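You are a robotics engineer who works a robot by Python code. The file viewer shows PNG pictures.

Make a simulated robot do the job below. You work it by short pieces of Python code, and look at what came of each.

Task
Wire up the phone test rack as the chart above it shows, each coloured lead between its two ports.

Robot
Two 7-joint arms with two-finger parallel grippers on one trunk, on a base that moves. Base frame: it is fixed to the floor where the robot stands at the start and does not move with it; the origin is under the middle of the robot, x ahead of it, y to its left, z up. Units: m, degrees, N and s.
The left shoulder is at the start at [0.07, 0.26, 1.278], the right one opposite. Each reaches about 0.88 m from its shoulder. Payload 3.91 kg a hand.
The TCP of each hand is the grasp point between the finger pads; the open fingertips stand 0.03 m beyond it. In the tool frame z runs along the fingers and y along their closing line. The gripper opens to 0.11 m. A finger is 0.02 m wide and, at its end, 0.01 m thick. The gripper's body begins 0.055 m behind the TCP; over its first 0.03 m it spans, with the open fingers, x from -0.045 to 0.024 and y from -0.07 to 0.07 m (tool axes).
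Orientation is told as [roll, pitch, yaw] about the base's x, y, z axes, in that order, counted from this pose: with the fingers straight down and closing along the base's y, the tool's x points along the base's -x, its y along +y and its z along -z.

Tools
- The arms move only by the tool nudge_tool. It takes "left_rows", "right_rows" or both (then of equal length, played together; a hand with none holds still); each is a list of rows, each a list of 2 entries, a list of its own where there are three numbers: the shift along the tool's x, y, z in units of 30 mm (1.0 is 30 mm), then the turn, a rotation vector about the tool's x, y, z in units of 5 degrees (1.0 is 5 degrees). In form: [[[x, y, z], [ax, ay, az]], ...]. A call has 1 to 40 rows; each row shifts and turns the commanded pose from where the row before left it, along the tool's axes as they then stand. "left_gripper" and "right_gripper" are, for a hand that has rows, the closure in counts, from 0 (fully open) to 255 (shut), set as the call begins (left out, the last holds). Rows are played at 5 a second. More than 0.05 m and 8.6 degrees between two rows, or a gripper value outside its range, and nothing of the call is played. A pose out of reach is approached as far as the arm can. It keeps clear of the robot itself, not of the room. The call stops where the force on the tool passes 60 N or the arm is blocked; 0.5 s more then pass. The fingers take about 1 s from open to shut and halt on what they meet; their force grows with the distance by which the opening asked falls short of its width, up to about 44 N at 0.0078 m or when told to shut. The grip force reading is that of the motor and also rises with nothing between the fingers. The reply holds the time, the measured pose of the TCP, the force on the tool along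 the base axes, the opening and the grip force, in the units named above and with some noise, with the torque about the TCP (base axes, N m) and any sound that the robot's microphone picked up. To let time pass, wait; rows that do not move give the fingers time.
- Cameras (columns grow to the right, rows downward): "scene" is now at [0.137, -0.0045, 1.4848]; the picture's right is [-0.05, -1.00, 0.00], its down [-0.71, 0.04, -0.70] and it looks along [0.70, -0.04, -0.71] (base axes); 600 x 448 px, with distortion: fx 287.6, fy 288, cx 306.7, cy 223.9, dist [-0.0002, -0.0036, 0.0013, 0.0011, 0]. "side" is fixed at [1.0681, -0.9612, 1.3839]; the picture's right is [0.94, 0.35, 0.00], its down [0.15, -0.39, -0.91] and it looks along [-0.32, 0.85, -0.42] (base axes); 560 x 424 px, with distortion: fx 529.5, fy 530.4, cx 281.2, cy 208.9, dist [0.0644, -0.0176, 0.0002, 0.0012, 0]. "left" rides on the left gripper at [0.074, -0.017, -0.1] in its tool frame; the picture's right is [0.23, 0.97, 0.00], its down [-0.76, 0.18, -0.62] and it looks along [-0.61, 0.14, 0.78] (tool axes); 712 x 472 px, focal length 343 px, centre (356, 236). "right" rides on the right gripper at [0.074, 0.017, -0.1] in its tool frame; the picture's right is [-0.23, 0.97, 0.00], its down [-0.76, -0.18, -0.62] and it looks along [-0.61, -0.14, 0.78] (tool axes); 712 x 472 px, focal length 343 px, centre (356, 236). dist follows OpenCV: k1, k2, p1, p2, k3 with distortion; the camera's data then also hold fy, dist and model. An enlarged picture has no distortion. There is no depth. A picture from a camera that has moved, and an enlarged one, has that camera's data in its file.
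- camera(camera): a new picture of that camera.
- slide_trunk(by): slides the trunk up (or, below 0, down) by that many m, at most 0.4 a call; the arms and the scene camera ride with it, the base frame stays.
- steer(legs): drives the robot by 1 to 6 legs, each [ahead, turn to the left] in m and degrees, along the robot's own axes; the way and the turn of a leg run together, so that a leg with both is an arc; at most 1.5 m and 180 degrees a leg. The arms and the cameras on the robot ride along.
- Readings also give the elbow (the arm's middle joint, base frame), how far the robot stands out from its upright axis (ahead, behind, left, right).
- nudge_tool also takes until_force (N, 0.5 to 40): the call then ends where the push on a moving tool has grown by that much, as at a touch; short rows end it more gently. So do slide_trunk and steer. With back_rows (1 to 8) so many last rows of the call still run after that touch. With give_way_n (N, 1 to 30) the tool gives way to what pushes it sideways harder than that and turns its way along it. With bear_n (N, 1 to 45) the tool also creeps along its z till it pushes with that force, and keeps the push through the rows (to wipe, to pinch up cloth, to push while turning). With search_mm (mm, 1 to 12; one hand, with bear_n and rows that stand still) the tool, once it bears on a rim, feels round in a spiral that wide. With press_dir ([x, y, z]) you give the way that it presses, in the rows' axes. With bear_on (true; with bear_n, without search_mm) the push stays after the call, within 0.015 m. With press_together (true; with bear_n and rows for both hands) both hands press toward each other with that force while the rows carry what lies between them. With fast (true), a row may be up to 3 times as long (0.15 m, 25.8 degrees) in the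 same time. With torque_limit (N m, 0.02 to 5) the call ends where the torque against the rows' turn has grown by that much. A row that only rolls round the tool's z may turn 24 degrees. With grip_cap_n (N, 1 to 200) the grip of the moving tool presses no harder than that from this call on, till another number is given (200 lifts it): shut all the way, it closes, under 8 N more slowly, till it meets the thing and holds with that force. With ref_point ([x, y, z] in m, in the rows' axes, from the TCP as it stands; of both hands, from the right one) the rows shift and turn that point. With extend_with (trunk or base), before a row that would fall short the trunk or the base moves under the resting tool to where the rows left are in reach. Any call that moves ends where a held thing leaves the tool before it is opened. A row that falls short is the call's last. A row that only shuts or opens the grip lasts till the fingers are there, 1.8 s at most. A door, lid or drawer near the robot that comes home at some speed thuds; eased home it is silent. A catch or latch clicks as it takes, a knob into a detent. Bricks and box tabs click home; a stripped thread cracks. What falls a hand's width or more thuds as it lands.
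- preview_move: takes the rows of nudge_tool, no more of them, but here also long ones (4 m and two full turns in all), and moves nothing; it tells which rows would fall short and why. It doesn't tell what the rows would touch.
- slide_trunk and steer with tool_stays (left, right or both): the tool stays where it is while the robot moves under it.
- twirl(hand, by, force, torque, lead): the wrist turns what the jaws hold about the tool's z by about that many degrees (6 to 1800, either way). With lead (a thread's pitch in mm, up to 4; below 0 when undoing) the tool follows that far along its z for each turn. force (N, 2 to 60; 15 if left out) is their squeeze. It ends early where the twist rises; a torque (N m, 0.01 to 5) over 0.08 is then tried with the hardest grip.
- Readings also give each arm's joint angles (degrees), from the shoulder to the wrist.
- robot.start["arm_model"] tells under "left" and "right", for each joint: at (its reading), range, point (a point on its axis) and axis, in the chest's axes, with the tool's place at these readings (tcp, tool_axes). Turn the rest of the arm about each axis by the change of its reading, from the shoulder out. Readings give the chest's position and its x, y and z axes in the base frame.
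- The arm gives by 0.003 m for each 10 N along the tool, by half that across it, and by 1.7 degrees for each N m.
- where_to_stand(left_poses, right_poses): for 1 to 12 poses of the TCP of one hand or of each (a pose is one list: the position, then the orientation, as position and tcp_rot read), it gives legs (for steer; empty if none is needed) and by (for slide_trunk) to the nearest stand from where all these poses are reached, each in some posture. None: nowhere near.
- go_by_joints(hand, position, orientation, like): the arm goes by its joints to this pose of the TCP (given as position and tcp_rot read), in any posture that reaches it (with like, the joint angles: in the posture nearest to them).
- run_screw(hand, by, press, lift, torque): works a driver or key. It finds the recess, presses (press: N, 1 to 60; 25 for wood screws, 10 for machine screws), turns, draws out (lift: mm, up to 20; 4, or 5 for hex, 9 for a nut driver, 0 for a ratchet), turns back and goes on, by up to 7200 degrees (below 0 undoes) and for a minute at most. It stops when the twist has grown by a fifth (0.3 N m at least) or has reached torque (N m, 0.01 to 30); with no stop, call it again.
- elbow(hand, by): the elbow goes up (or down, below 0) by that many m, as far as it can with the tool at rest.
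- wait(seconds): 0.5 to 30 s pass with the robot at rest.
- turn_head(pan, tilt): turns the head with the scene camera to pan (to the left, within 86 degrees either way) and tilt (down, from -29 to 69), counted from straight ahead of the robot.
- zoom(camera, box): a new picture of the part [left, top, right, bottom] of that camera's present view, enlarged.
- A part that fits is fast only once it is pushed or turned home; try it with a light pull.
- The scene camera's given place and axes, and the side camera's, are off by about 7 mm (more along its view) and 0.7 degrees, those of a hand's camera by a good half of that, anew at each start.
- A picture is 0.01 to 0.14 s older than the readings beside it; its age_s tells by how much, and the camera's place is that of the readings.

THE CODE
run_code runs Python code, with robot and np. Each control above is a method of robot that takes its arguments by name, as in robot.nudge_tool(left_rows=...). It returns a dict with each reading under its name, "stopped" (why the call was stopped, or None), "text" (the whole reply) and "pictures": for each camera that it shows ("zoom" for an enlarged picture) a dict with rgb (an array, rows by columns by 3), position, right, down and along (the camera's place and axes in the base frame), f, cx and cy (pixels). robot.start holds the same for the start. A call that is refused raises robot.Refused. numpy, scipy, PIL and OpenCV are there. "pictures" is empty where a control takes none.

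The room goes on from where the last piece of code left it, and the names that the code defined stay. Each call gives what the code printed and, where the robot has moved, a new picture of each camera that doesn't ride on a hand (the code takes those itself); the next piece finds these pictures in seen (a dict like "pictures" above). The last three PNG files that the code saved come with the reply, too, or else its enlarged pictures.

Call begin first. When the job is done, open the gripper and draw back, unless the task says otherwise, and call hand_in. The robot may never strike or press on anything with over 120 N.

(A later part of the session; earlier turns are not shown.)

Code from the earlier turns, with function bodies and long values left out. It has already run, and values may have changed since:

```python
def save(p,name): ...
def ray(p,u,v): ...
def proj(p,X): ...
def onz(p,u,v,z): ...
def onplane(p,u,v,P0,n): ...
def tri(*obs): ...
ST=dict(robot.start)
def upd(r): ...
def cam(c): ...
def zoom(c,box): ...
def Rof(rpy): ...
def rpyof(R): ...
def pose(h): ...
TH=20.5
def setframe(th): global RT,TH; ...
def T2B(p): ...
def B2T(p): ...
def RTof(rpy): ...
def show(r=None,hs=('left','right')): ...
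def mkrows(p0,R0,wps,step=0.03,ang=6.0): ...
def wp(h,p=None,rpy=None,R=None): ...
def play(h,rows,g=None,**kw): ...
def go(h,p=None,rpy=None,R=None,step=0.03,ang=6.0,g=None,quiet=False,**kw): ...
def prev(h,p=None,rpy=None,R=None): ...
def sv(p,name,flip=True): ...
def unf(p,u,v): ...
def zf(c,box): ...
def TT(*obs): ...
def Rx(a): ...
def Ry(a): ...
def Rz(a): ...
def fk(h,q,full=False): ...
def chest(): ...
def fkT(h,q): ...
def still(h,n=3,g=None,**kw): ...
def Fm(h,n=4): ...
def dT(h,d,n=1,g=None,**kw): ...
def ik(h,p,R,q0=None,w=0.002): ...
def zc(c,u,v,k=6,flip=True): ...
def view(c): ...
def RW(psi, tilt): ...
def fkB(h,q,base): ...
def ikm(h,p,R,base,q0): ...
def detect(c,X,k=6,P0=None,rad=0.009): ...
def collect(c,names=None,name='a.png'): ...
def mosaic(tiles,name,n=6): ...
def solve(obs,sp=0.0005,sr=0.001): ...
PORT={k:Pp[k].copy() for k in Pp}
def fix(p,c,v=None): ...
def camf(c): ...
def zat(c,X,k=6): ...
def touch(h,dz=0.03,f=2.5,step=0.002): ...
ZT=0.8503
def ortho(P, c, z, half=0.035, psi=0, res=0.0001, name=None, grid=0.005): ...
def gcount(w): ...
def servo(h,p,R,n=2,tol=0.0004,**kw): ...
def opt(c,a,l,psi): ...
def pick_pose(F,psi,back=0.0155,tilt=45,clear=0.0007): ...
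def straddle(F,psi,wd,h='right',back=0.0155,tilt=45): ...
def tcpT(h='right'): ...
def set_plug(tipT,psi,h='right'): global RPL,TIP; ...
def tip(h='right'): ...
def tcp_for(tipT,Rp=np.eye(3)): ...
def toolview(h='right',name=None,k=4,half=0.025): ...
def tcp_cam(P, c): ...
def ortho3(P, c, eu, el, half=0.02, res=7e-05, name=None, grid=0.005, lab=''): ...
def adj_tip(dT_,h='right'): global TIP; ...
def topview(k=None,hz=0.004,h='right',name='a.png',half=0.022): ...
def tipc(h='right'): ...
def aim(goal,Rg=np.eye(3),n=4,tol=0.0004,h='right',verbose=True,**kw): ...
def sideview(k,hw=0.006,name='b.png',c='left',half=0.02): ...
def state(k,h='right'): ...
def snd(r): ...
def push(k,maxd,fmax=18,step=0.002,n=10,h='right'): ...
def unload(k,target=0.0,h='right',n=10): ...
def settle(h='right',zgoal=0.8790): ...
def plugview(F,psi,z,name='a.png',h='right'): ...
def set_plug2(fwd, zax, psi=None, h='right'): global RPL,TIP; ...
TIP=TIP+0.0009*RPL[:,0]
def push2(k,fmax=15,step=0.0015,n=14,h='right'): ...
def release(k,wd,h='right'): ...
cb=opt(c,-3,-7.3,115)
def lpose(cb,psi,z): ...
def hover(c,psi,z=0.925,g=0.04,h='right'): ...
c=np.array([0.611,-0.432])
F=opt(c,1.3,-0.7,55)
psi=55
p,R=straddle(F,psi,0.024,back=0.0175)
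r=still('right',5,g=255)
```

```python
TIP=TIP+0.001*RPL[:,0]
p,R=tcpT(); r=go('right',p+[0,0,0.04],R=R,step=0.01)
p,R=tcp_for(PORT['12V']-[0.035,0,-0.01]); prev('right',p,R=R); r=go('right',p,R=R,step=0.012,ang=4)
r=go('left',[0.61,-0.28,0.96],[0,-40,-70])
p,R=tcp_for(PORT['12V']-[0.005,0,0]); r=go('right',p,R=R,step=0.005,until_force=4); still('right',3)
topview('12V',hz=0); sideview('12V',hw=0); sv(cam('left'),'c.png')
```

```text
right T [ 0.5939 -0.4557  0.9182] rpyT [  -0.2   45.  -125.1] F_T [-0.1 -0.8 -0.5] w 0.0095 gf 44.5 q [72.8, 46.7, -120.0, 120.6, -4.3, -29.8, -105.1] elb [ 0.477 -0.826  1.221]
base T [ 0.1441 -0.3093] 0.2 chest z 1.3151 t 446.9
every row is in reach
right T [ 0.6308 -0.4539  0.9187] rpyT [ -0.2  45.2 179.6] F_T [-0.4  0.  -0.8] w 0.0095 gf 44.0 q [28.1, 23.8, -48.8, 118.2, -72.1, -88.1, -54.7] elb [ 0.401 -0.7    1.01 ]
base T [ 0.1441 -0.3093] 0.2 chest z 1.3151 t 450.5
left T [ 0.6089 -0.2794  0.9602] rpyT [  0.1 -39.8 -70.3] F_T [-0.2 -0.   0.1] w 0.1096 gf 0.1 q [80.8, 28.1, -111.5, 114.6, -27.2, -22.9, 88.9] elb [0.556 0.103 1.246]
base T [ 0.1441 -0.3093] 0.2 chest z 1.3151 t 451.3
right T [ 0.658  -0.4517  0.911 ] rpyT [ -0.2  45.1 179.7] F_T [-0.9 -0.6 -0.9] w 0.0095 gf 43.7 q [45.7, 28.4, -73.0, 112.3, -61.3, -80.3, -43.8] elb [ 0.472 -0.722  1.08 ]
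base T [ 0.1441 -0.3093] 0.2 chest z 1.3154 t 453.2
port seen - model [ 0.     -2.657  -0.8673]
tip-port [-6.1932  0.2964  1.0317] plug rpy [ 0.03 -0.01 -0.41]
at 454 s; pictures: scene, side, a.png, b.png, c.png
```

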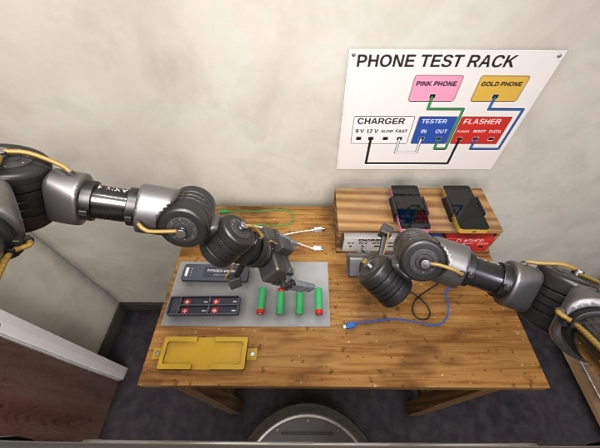

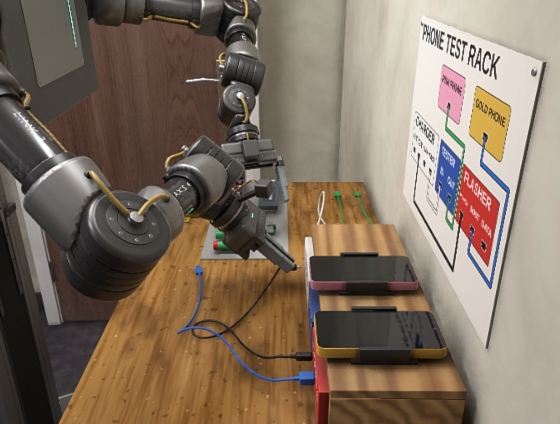

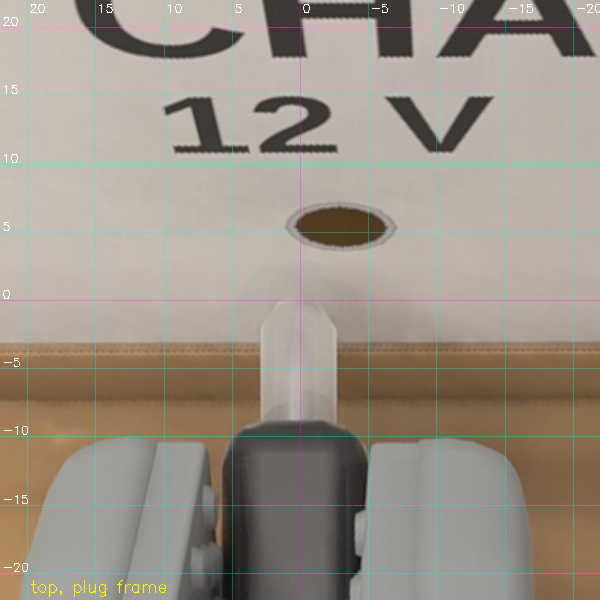

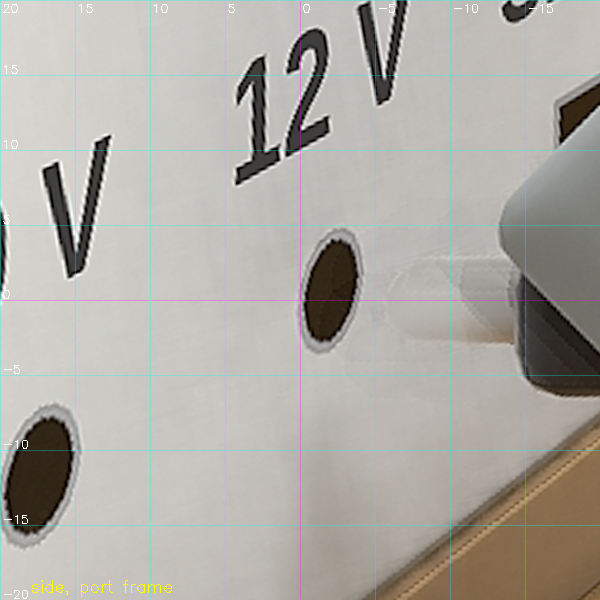

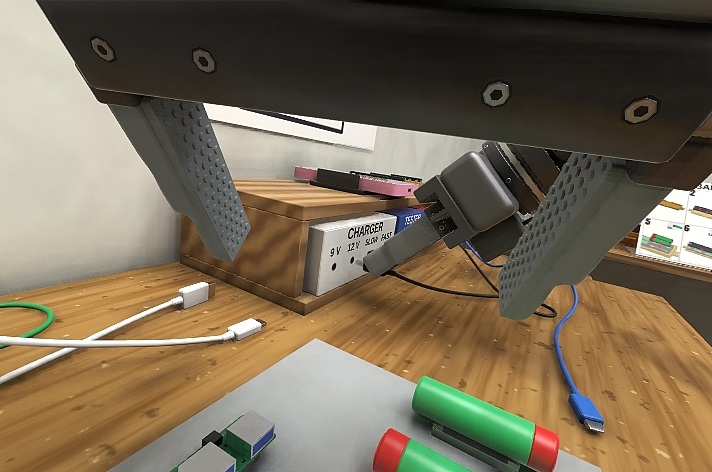

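```python
r=dT('right',[0.002,-0.0031,-0.0003],2); still('right',2)
mosaic([topview(hz=0,name=None),sideview('12V',hw=0,name=None)],'a.png',2)
```

```text
at 455 s; pictures: scene, side, a.png
```

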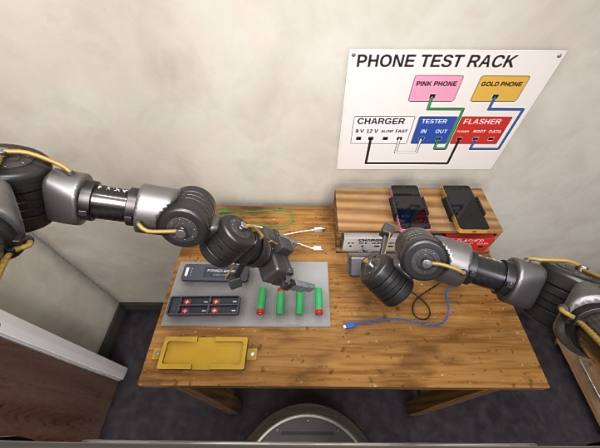

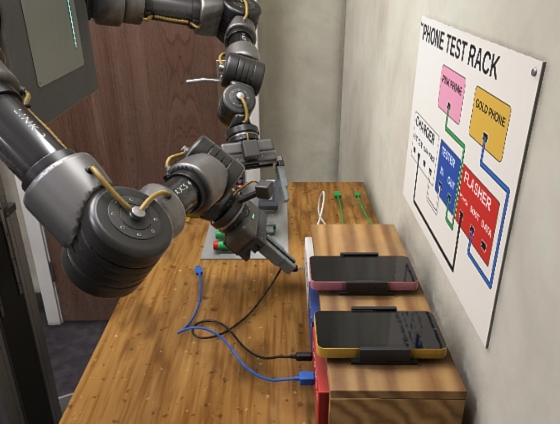

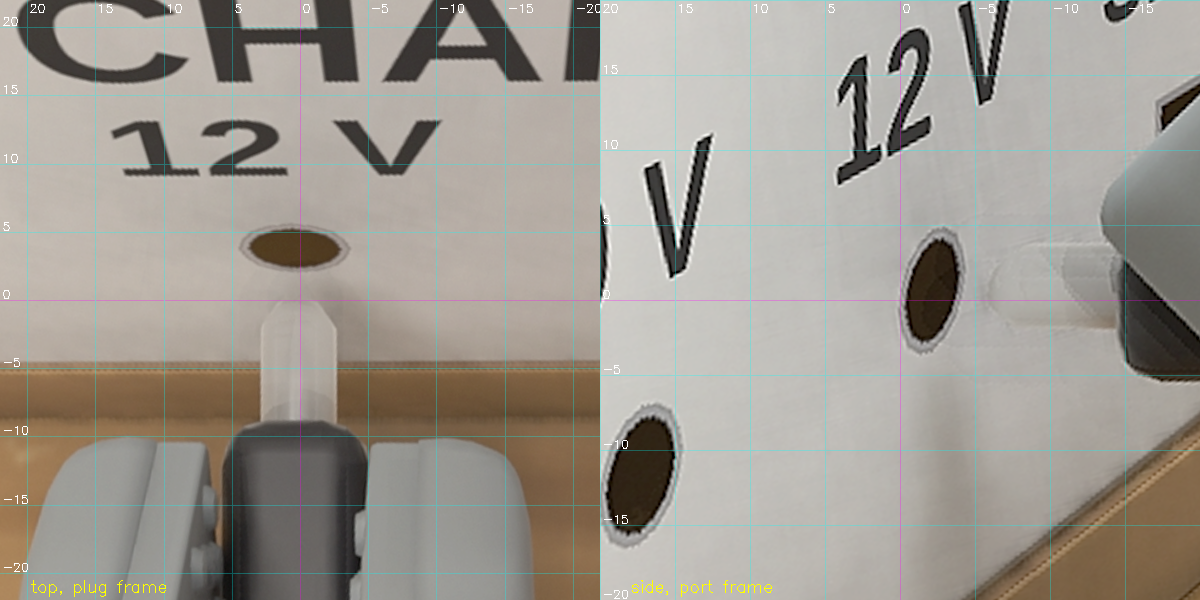

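```python
r=dT('right',[0.007,0.0002,-0.0003],7,until_force=6); snd(r)
ok=push2('12V',fmax=16); print(ok)
mosaic([topview(hz=0,name=None),sideview('12V',hw=0.0055,name=None)],'a.png',2)
```

```text
tip-port [ 1.15 -2.02  0.32] F [-2.4  0.2 -1.5] M [0.   0.13 0.03] w 0.0095 rpy [ 0.1  0.2 -0.2]
tip-port [ 2.1 -1.4  0.3] F [-4.1  0.7 -1.8]
tip-port [ 3.4 -0.9  0.6] F [-4.3 -0.2  0.5]
tip-port [ 3.1 -1.5  0.4] F [-6.3 -0.4  1.4]
tip-port [ 5.1 -1.5  1.5] F [-8.4 -0.4  2. ]
tip-port [ 7.3 -3.2  0.3] F [-9.  -0.5  2.4]
>> heard: snap
tip-port [ 8.1 -1.5  0.7] F [-8.2  0.1  0.3]
tip-port [ 9.1 -2.9 -0. ] F [-9.4 -0.2 -0.2]
tip-port [ 9.1 -3.  -0.1] F [-9.8  1.3 -0.6]
tip-port [10.5 -2.   0.9] F [-14.3  -1.    1.6]
True
left: port seen - model [ 0.     -5.7562 -5.4779]
at 469 s; pictures: scene, side, a.png
```

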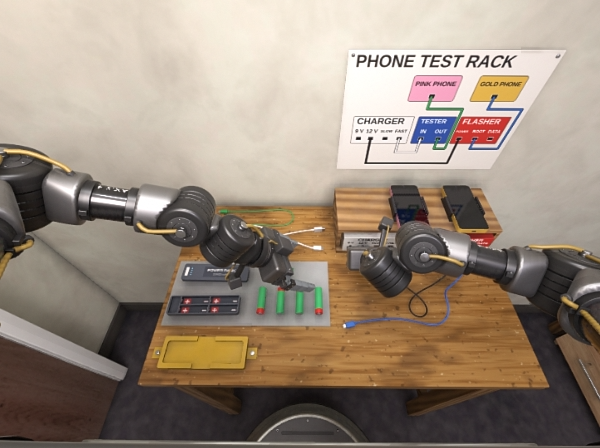

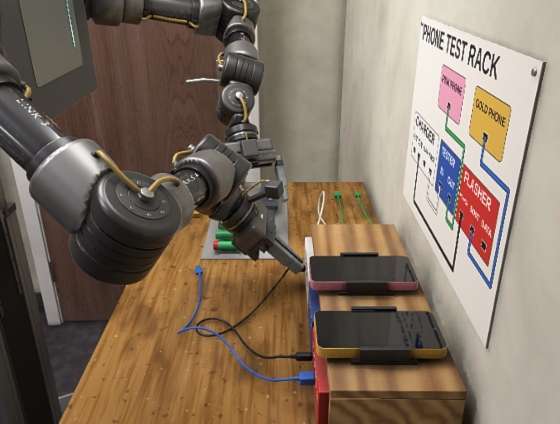

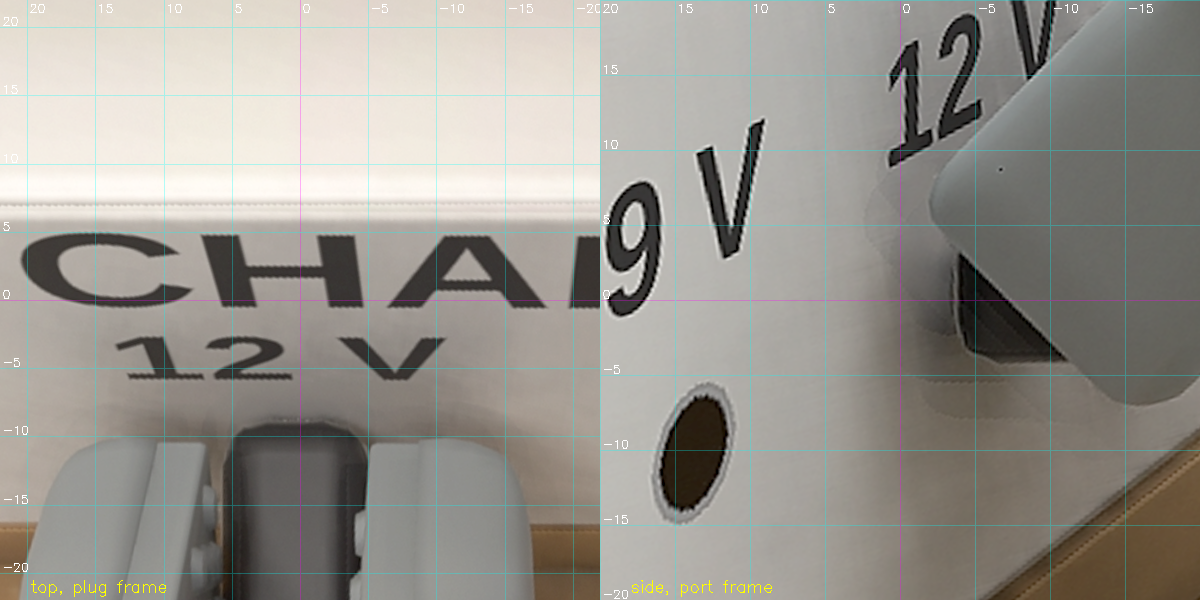

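```python
release('12V',0.019)
sv(zat('left',PORT['12V']-[0.012,0,0],5),'a.png')
r=go('right',[0.58,-0.50,0.99],R=RW(40,45))
r=go('left',[0.60,-0.14,1.08],[0,-25,-70])
S=cam('scene'); c=B2T(onz(S,347,326,0.856)); print(c)
hover(c[:2],100); plugview(c[:2],100,0.857,name='b.png'); sv(cam('right'),'c.png',False)
```

```text
tip-port [ 9.36 -1.8   0.89] F [ 2.7 -0.1  0.4] M [ 0.03 -0.04 -0.01] w 0.0095 rpy [ 0.1 -0.2 -0.1]
tip-port [ 9.3  -1.82  0.92] F [-0.4  0.   0.2] M [-0.   -0.01  0.03] w 0.0095 rpy [ 0.1 -0.2 -0. ]
right T [ 0.6421 -0.4539  0.9413] rpyT [ -0.4  45.  179.9] F_T [ 0.1  0.6 -0.8] w 0.0188 gf 0.1 q [20.1, 15.5, -30.0, 119.2, -75.9, -89.8, -70.4] elb [ 0.367 -0.657  0.978]
base T [ 0.1441 -0.3093] 0.2 chest z 1.3146 t 480.5
right T [ 0.6226 -0.4687  0.9574] rpyT [  -0.3   45.2 -167.4] F_T [-0.   0.9 -0.5] w 0.0188 gf 0.0 q [2.7, -10.0, 9.5, 127.4, -68.2, -81.7, -134.7] elb [ 0.264 -0.511  0.945]
base T [ 0.1441 -0.3093] 0.2 chest z 1.3142 t 481.9
left T [ 0.6039 -0.1418  1.0782] rpyT [ -0.3 -25.5 -69.9] F_T [ 0.1  0.1 -0.3] w 0.1096 gf 0.1 q [106.3, 42.1, -113.5, 126.5, -48.0, -2.8, 102.1] elb [0.504 0.184 1.389]
base T [ 0.1441 -0.3093] 0.2 chest z 1.3158 t 484.0
[ 0.4971 -0.4018  0.856 ]
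right T [ 0.6229 -0.4688  0.9575] rpyT [  -0.3   45.  -167.6] F_T [-0.3  1.3  0.3] w 0.0398 gf 0.1 q [2.7, -10.2, 9.6, 127.4, -68.1, -81.8, -135.0] elb [ 0.264 -0.51   0.945]
base T [ 0.1441 -0.3093] 0.2 chest z 1.3158 t 485.0
at 486 s; pictures: scene, side, a.png, b.png, c.png
```

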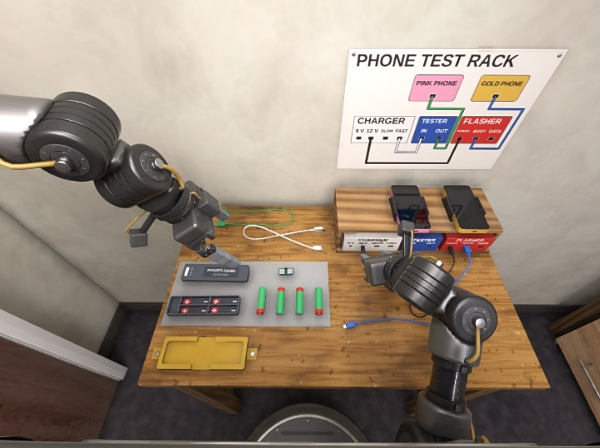

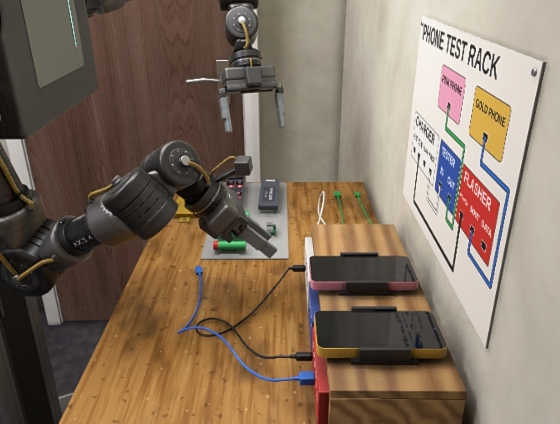

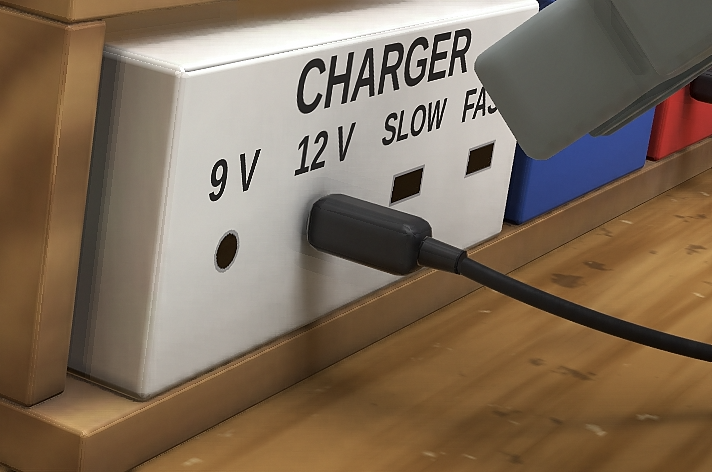

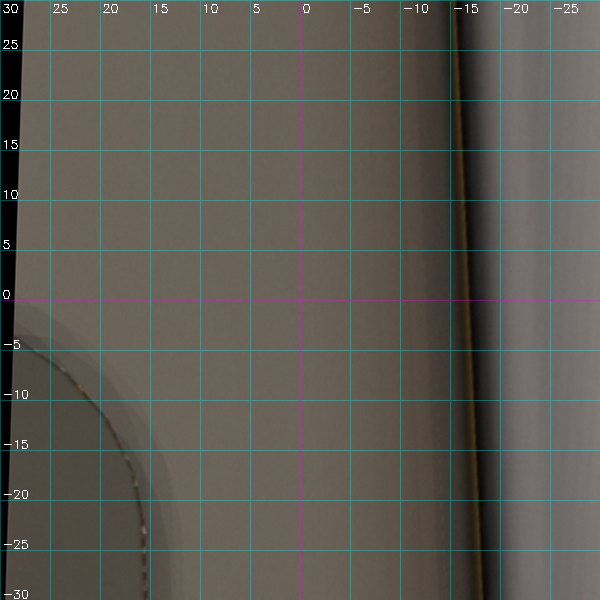

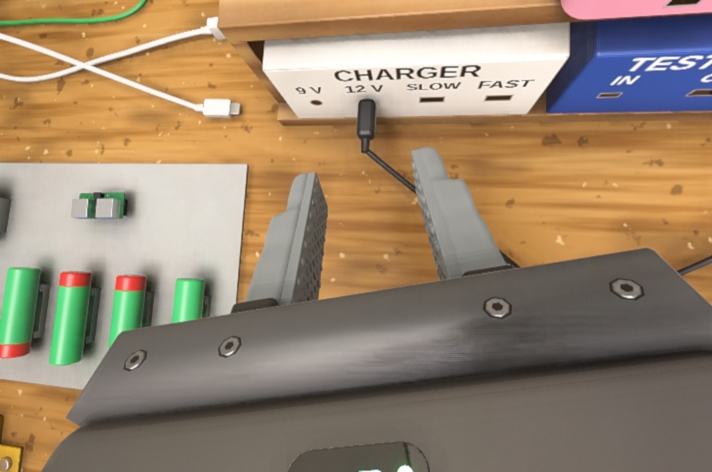

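```python
_go=go
def go(h,p=None,rpy=None,R=None,check=True,**kw):
    tp,tR=wp(h,p,rpy,R)
    r=_go(h,p,rpy,R,**kw)
    p1,R1=pose(h)
    if check and not r['stopped'] and np.linalg.norm(p1-tp)>0.008:
        print([l for l in r['text'].split('\n') if ':' not in l[:30] or 'short' in l]); show(None,[h]); raise RuntimeError('fell short')
    return r
r=upd(robot.elbow(hand='right',by=0.15)); show(r,['right'])
r=upd(robot.elbow(hand='right',by=0.15)); show(r,['right'])
```

```text
right T [ 0.6227 -0.4689  0.9576] rpyT [  -0.3   45.  -167.6] F_T [-0.5 -0.2 -0.2] w 0.0398 gf 0.1 q [2.7, -10.2, 9.6, 127.4, -68.1, -81.8, -135.0] elb [ 0.264 -0.51   0.945]
base T [ 0.1441 -0.3093] 0.2 chest z 1.3158 t 486.0
right T [ 0.6227 -0.4689  0.9576] rpyT [  -0.3   45.  -167.6] F_T [ 0.7  0.1 -0.7] w 0.0398 gf 0.2 q [2.7, -10.2, 9.6, 127.4, -68.1, -81.8, -135.0] elb [ 0.264 -0.51   0.945]
base T [ 0.1441 -0.3093] 0.2 chest z 1.3158 t 486.5
at 487 s; pictures: scene, side
```

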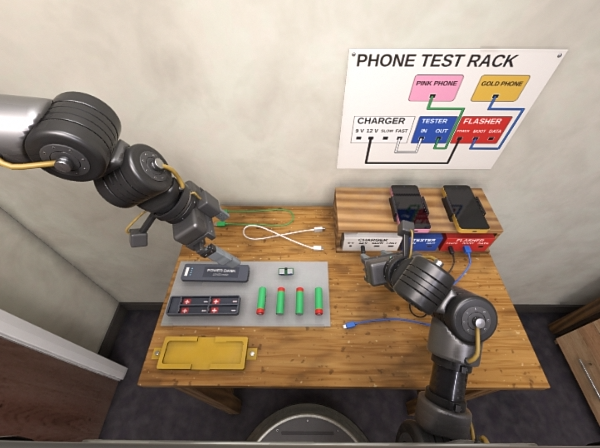

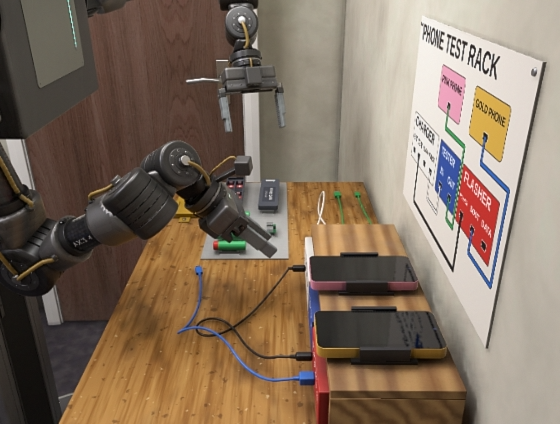

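```python
print(r['text'][-300:])
r=upd(robot.slide_trunk(by=0.09)); show(r)
b=ST['robot x, y, heading']; bT=B2T([b[0],b[1],0]); base=(bT[0],bT[1],ST['chest position'][2],b[2]-TH)
q1,err,m,el=ikm('right',np.array([0.60,-0.55,1.05]),RW(40,45),base,np.array([75,50,-115,120,-10,-35,-95.])); print(q1,err,m,el)
q0=np.array(ST['right_joint angles'])
for s in np.linspace(0,1,9):
    p,R,pts=fkT('right',q0+(q1-q0)*s); print(round(s,2),p.round(3),'elbow',pts[3].round(2),'wrist',pts[5].round(2))
```

```text
row 1
trunk travel left (down, up): [-0.825, 0.115]
robot x, y, heading: [0.2433, -0.2392, 20.7]
stands out: [0.528, 0.284, 0.569, 0.326]
chest position: [0.2455, -0.2405, 1.3158]
chest axes: [[0.9358, 0.3526, -0.0001], [-0.3526, 0.9358, -0.0001], [0.0001, 0.0001, 1.0]]
head pan, tilt: [-0.1, 51.9]
STOPPED: the arm was blocked (arm near the robot's body); the commanded pose is now the measured one
left T [ 0.6059 -0.1416  1.0817] rpyT [ -0.3 -25.5 -69.9] F_T [ 0.5  0.5 -0.1] w 0.1096 gf 0.1 q [106.6, 42.0, -113.8, 126.5, -47.8, -2.7, 102.2] elb [0.503 0.182 1.391]
right T [ 0.6252 -0.4685  0.9602] rpyT [  -0.4   45.1 -167.4] F_T [0.5 0.2 0.5] w 0.0398 gf 0.2 q [2.7, -10.4, 9.6, 127.3, -67.8, -81.8, -135.4] elb [ 0.262 -0.51   0.947]
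base T [ 0.1441 -0.3093] 0.2 chest z 1.3173 t 487.4
[  82.   66. -101.  137.  -33.  -32.  -80.] 0.0 7 [ 0.4  -0.9   1.29]
0.0 [ 0.624 -0.468  0.96 ] elbow [ 0.26 -0.51  0.95] wrist [ 0.49 -0.5   1.09]
0.12 [ 0.667 -0.424  1.044] elbow [ 0.33 -0.56  0.95] wrist [ 0.51 -0.48  1.14]
0.25 [ 0.676 -0.382  1.101] elbow [ 0.39 -0.62  0.98] wrist [ 0.52 -0.46  1.18]
0.38 [ 0.666 -0.356  1.125] elbow [ 0.43 -0.67  1.02] wrist [ 0.52 -0.46  1.19]
0.5 [ 0.651 -0.353  1.122] elbow [ 0.47 -0.73  1.08] wrist [ 0.52 -0.47  1.19]
0.62 [ 0.64  -0.377  1.103] elbow [ 0.48 -0.78  1.14] wrist [ 0.52 -0.49  1.19]
0.75 [ 0.632 -0.425  1.081] elbow [ 0.47 -0.83  1.19] wrist [ 0.52 -0.53  1.19]
0.88 [ 0.62  -0.486  1.064] elbow [ 0.44 -0.87  1.25] wrist [ 0.51 -0.58  1.19]
1.0 [ 0.601 -0.55   1.053] elbow [ 0.4  -0.9   1.29] wrist [ 0.5  -0.64  1.19]
at 487 s; pictures: scene, side
```

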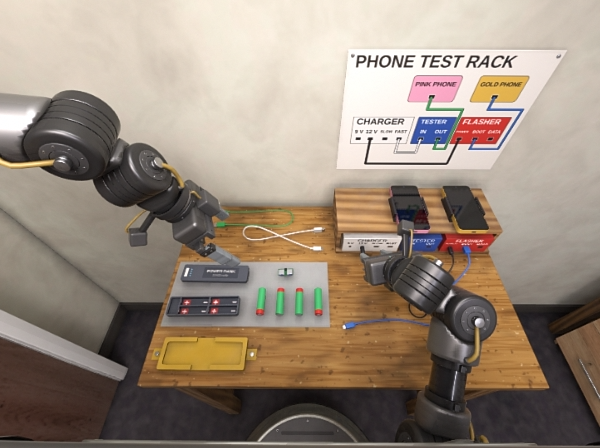

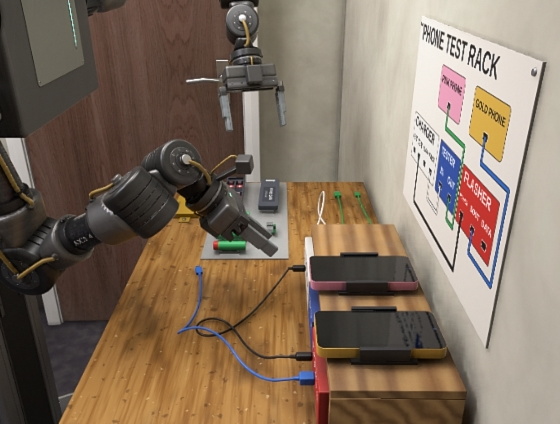

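```python
r=go('left',[0.58,-0.03,1.15],[0,-10,-70])
def gbj(h,p,R,like):
    r=upd(robot.go_by_joints(hand=h,position=[float(x) for x in T2B(p)],orientation=[float(x) for x in rpyof(RT@R)],like=[float(x) for x in like])); show(r,[h]); return r
try:
    r=gbj('right',[0.60,-0.55,1.05],RW(40,45),q1)
except robot.Refused as e: print('refused',e)
```

```text
left T [ 0.5813 -0.03    1.1517] rpyT [ -0.1  -9.9 -69.8] F_T [ 0.2  0.  -0.5] w 0.1096 gf 0.1 q [123.6, 49.0, -116.4, 128.2, -66.3, 15.4, 99.1] elb [0.447 0.217 1.455]
base T [ 0.1441 -0.3093] 0.2 chest z 1.3179 t 489.1
right T [ 0.6006 -0.5491  1.0497] rpyT [  -0.2   45.2 -140.2] F_T [-1.3 -0.8 -0.4] w 0.0398 gf 0.1 q [80.0, 65.9, -99.2, 136.8, -33.5, -32.4, -80.2] elb [ 0.397 -0.905  1.282]
base T [ 0.1441 -0.3093] 0.2 chest z 1.3171 t 492.6
at 493 s; pictures: scene, side
```

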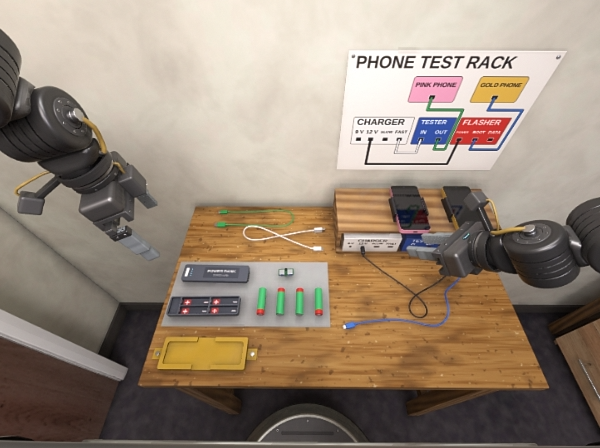

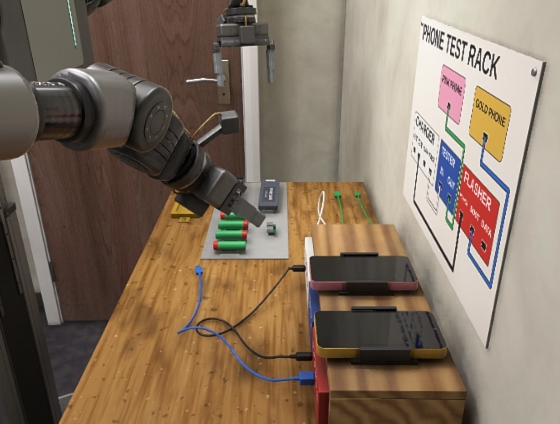

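```python
c=np.array([0.497,-0.395])
hover(c,100); plugview(c,100,0.857,name='a.png'); sv(cam('right'),'b.png',False)
```

```text
right T [ 0.5026 -0.4288  0.9232] rpyT [ -0.1  45.  -80. ] F_T [0.9 0.3 0.1] w 0.0398 gf 0.1 q [67.5, 46.2, -105.9, 119.1, -30.6, -1.5, -131.0] elb [ 0.475 -0.823  1.202]
base T [ 0.1441 -0.3093] 0.2 chest z 1.3178 t 496.8
at 497 s; pictures: scene, side, a.png, b.png
```

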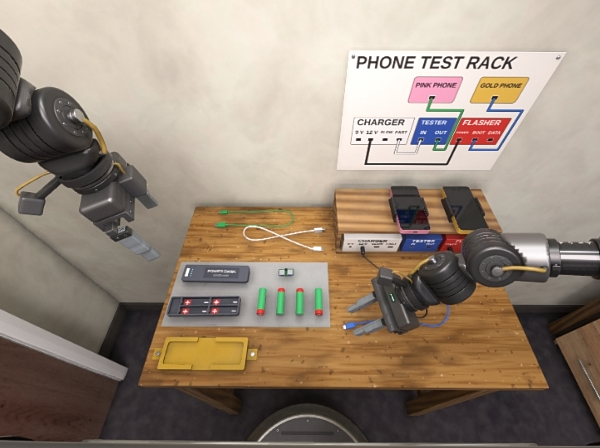

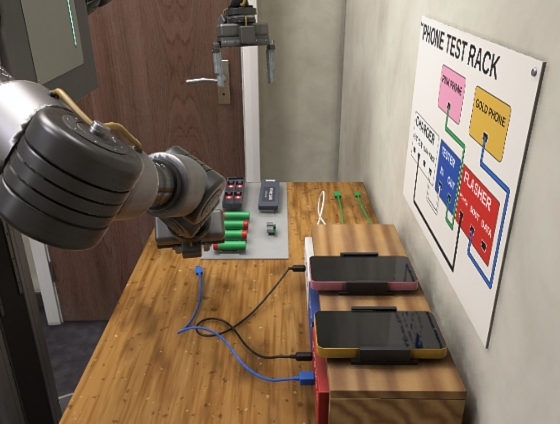

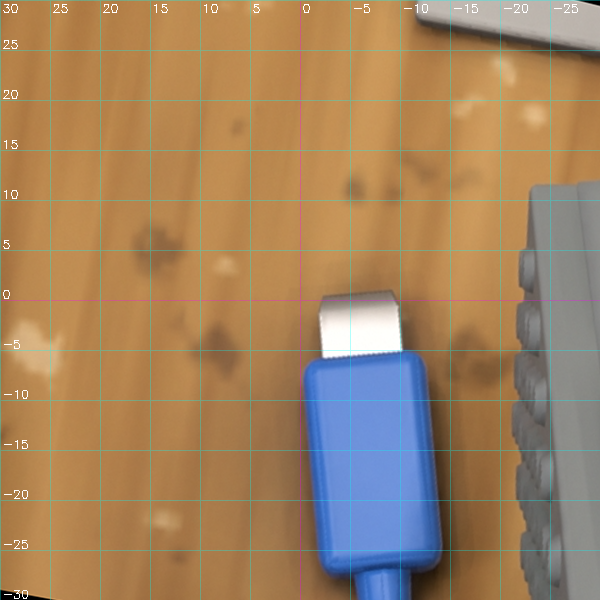

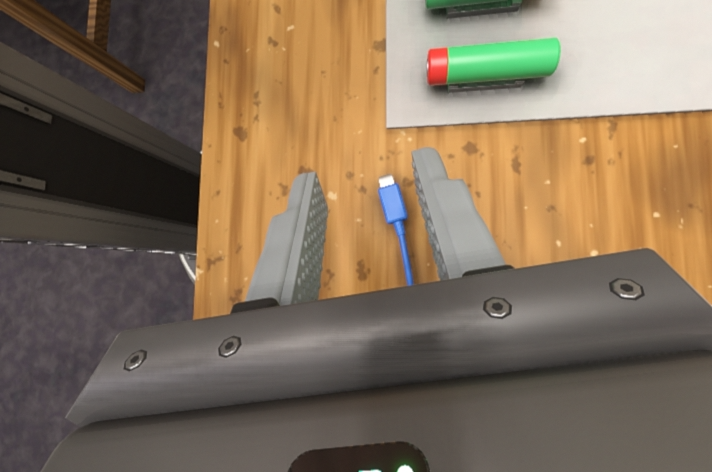

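```python
F=opt(c,-5.4,-6.2,100); psi=105
p,R=straddle(F,psi,0.024,back=0.0158); settle(zgoal=0.8783); plugview(F,psi,0.857)
r=still('right',5,g=255); show(r,['right'])
set_plug2(0.0228,ZT+0.0033); topview(hz=0.0013,name='b.png');
```

```text
right T [ 0.512  -0.4274  0.8792] rpyT [  0.   45.1 -75.1] F_T [ 0.2 -0.2  0.6] w 0.0246 gf 0.0 q [64.6, 42.1, -107.2, 109.2, -30.5, 4.5, -139.0] elb [ 0.484 -0.801  1.183]
base T [ 0.1441 -0.3093] 0.2 chest z 1.3178 t 503.1
aim [ 0.5118 -0.4282  0.8793]
settled [ 0.514  -0.4275  0.8782] [ 0.07 -0.02  0.02]
right T [ 0.5132 -0.4274  0.8788] rpyT [  0.   45.1 -75.1] F_T [-0.3  0.2  0.1] w 0.0112 gf 43.7 q [64.6, 42.1, -107.2, 108.7, -30.5, 4.8, -139.3] elb [ 0.485 -0.802  1.181]
base T [ 0.1441 -0.3093] 0.2 chest z 1.3178 t 507.6
TIP [ 7.1634  1.5    45.0873] corner z 0.8520601702975404 psi 104.92942641943753
at 508 s; pictures: scene, side, a.png, b.png
```

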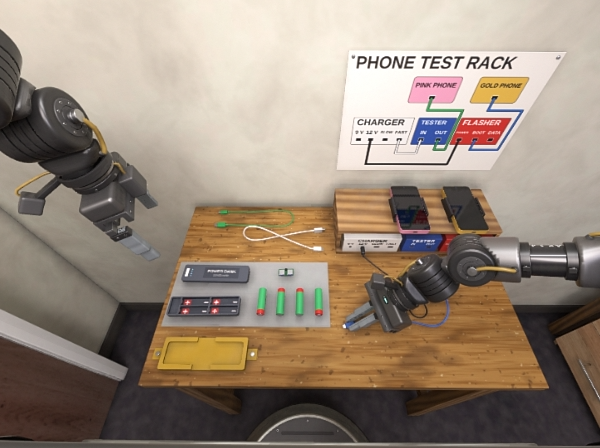

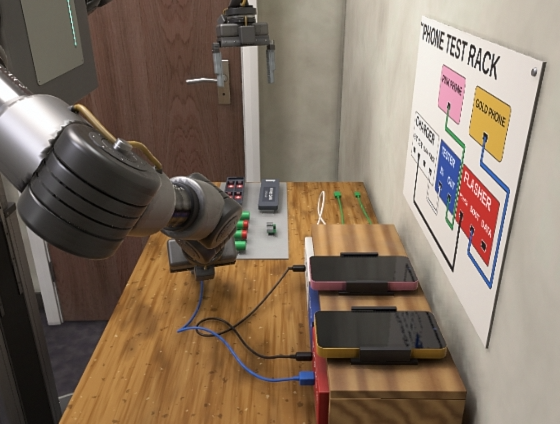

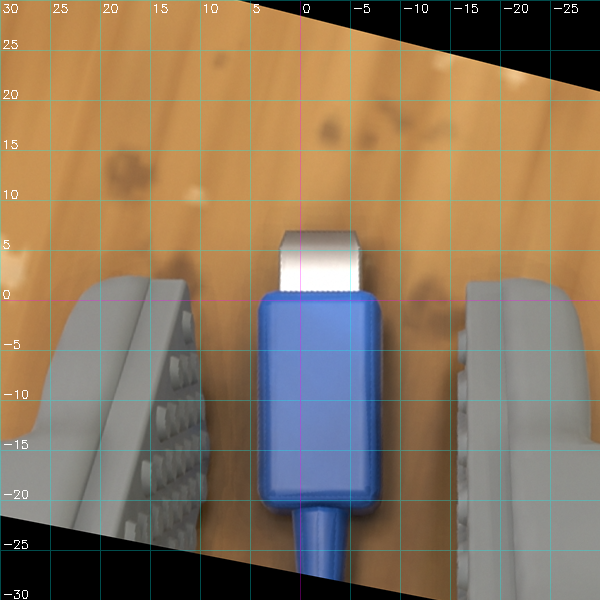

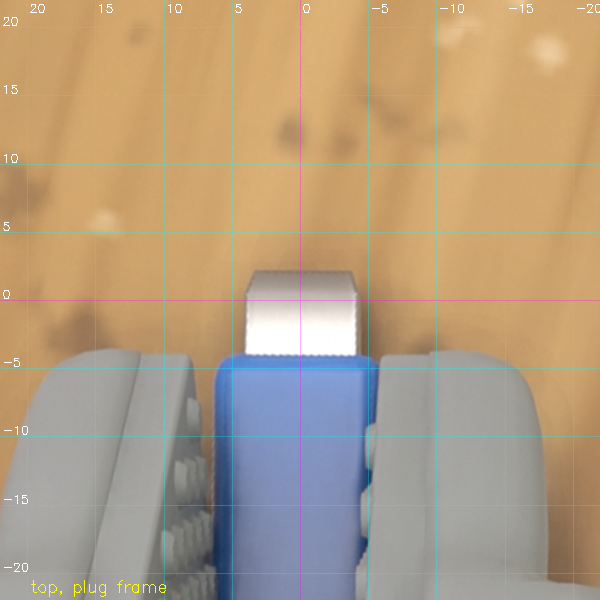

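```python
TIP=TIP+0.0022*RPL[:,0]
p,R=tcpT(); r=go('right',p+[0,-0.02,0.08],R=R,step=0.01)
r=go('right',[0.54,-0.58,1.02],R=RW(60,45),step=0.012,ang=4)
save(zoom('scene',[320,220,500,355]),'a.png')
p,R=tcp_for(PORT['GOLD']-[0.05,0,-0.015]); r=go('right',p,R=R,step=0.012,ang=4)
```

```text
right T [ 0.5119 -0.4475  0.9584] rpyT [  0.   45.1 -75.1] F_T [-0.1  0.5  0.1] w 0.0112 gf 43.2 q [72.5, 48.5, -103.8, 119.7, -36.5, 6.0, -131.6] elb [ 0.474 -0.831  1.23 ]
base T [ 0.1441 -0.3093] 0.2 chest z 1.3178 t 509.8
right T [ 0.5416 -0.5806  1.0218] rpyT [  -0.3   44.9 -119.8] F_T [-0.2  0.3  0.4] w 0.0112 gf 43.9 q [72.4, 76.7, -99.0, 134.1, -27.8, -10.8, -108.5] elb [ 0.327 -0.93   1.278]
base T [ 0.1441 -0.3093] 0.2 chest z 1.3182 t 512.9
right T [ 0.616  -0.7205  0.9946] rpyT [ -0.3  45.5 179.7] F_T [-0.9  0.4 -0.1] w 0.0112 gf 44.1 q [65.8, 78.2, -99.2, 128.3, -17.0, -48.4, -74.8] elb [ 0.314 -0.935  1.271]
base T [ 0.1441 -0.3093] 0.2 chest z 1.3222 t 516.5
at 517 s; pictures: scene, side, a.png
```

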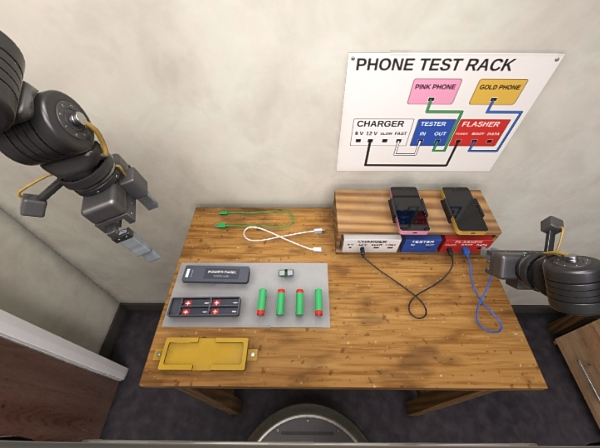

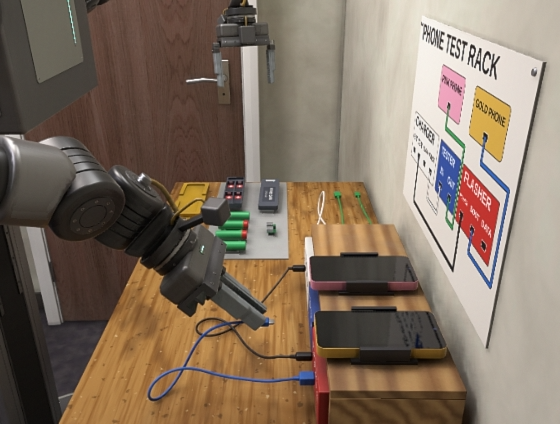

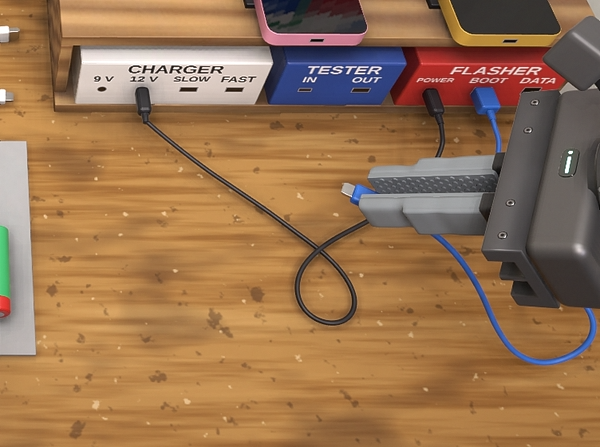

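```python
r=go('left',[0.60,-0.36,1.08],[0,-30,-75])
r=go('left',[0.62,-0.53,1.01],[0,-42,-72])
p,R=tcp_for(PORT['GOLD']-[0.006,0,0]); r=go('right',p,R=R,step=0.005,until_force=4); still('right',3)
mosaic([topview('GOLD',hz=0.0013,name=None,half=0.015),sideview('GOLD',hw=0.0042,name=None,half=0.015)],'a.png',2); sv(zat('left',PORT['GOLD']-[0.012,0,0],5),'b.png'); save(zat('side',PORT['GOLD']-[0.012,0,0],6),'c.png')
```

```text
left T [ 0.5964 -0.3596  1.077 ] rpyT [  0.2 -29.9 -75.4] F_T [ 0.   0.9 -0.3] w 0.1096 gf 0.1 q [100.1, 10.7, -107.1, 113.7, -45.2, -10.2, 114.8] elb [ 0.587 -0.009  1.379]
base T [ 0.1441 -0.3093] 0.2 chest z 1.3221 t 519.6
left T [ 0.6213 -0.529   1.0116] rpyT [  0.  -41.9 -71.8] F_T [-0.9 -0.3  0.2] w 0.1096 gf 0.1 q [85.9, -8.7, -107.7, 86.7, -32.7, -17.9, 106.0] elb [ 0.584 -0.134  1.283]
base T [ 0.1441 -0.3093] 0.2 chest z 1.3176 t 521.6
right T [ 0.6625 -0.7209  0.98  ] rpyT [ -0.3  45.5 179.7] F_T [-1.   0.4  0.2] w 0.0112 gf 43.9 q [66.9, 72.8, -97.4, 119.9, -20.3, -44.6, -72.8] elb [ 0.35  -0.925  1.259]
base T [ 0.1441 -0.3093] 0.2 chest z 1.3176 t 524.1
port seen - model [ 0.     -0.0647  0.9994]
tip-port [-5.683  -0.4732  0.7732] plug rpy [ 0.11 -0.29 -0.23]
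left: port seen - model [ 0.     -0.3902 -0.5267]
at 525 s; pictures: scene, side, a.png, b.png, c.png
```

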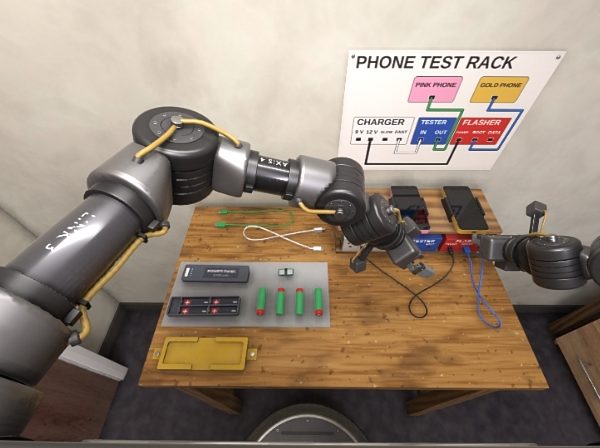

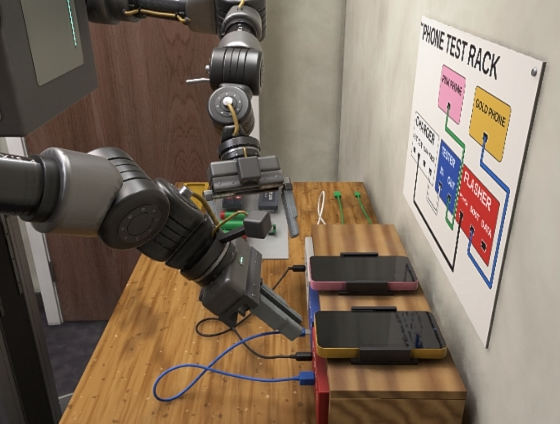

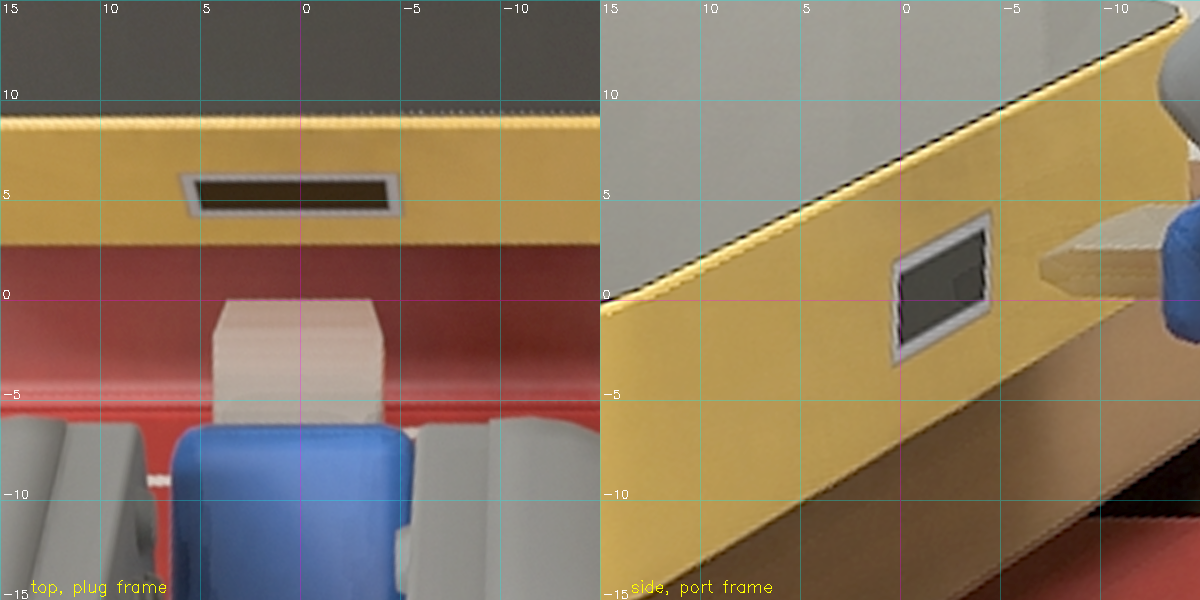

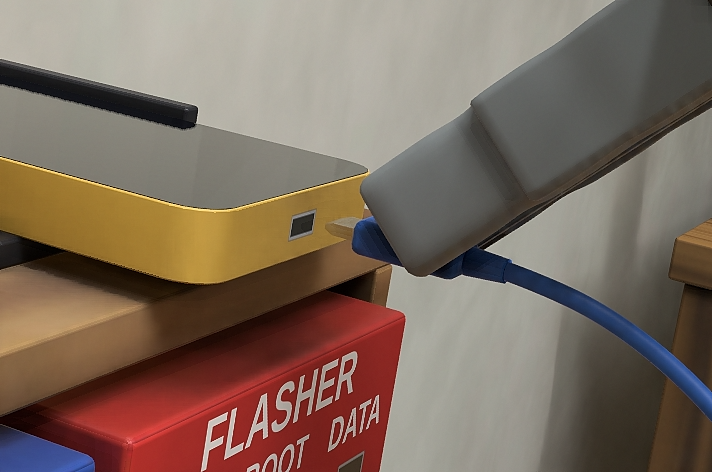

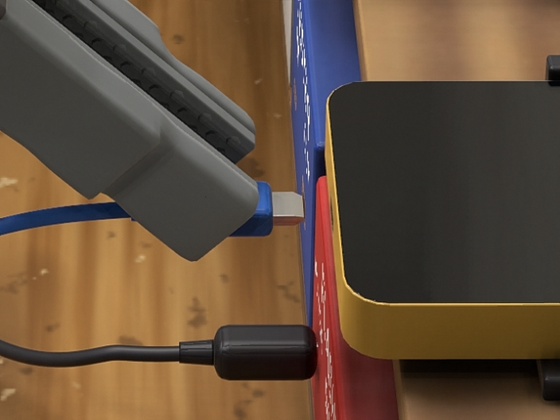

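```python
r=dT('right',[0.003,0.0003,-0.0016],3); still('right',2)
mosaic([topview(hz=0.0013,name=None,half=0.015),sideview('GOLD',hw=0.0042,name=None,half=0.015)],'a.png',2)
```

```text
left: port seen - model [ 0.     -0.3188 -0.472 ]
at 526 s; pictures: scene, side, a.png
```

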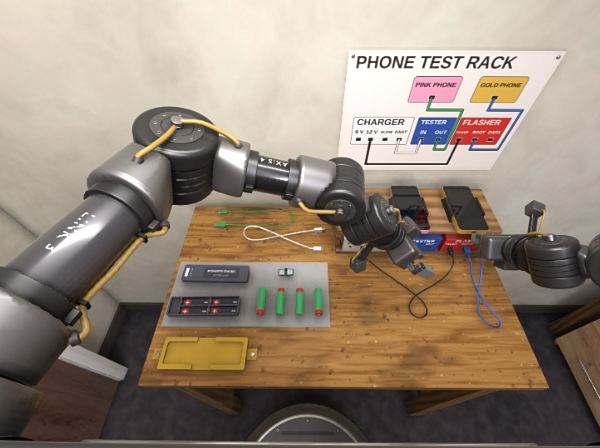

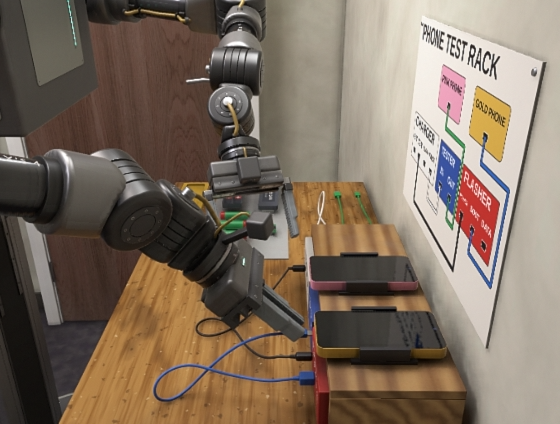

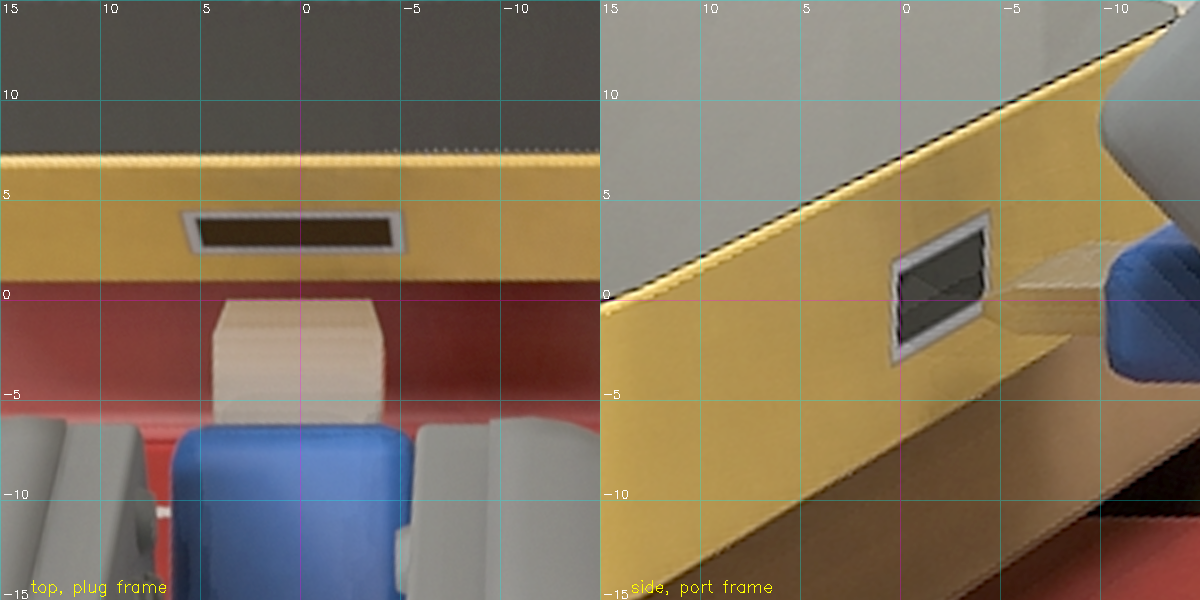

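```python
r=dT('right',[0.006,0.0001,0.0001],6,until_force=5); snd(r)
mosaic([topview(hz=0.0013,name=None,half=0.015),sideview('GOLD',hw=0.0042,name=None,half=0.015)],'a.png',2)
ok=push2('GOLD',fmax=15,n=9); print(ok)
mosaic([topview(hz=0.0013,name=None,half=0.015),sideview('GOLD',hw=0.006,name=None,half=0.015)],'b.png',2)
```

```text
tip-port [ 1.11 -0.38 -1.04] F [-2.6  0.  -1.1] M [ 0.02  0.07 -0.01] w 0.0112 rpy [ 0.   0.3 -0.3]
tip-port [ 2.3  0.7 -2.1] F [-4.1  0.4 -0.2]
tip-port [ 1.3  0.1 -0.9] F [-6.6  0.1  0.6]
tip-port [ 3.6  0.3 -1.5] F [-6.9  0.2  0.5]
tip-port [ 3.9  0.6 -0.8] F [-7.8  1.1  0.6]
tip-port [ 4.1  0.2 -1.5] F [-10.8   0.4   1.3]
>> heard: snap
tip-port [ 7.1 -0.6 -1.1] F [-8.3  0.2  0.8]
tip-port [ 7.1 -0.6 -1.1] F [-10.3  -0.1   1. ]
True
left: port seen - model [ 0.     -3.0535 -1.7556]
at 538 s; pictures: scene, side, a.png, b.png
```

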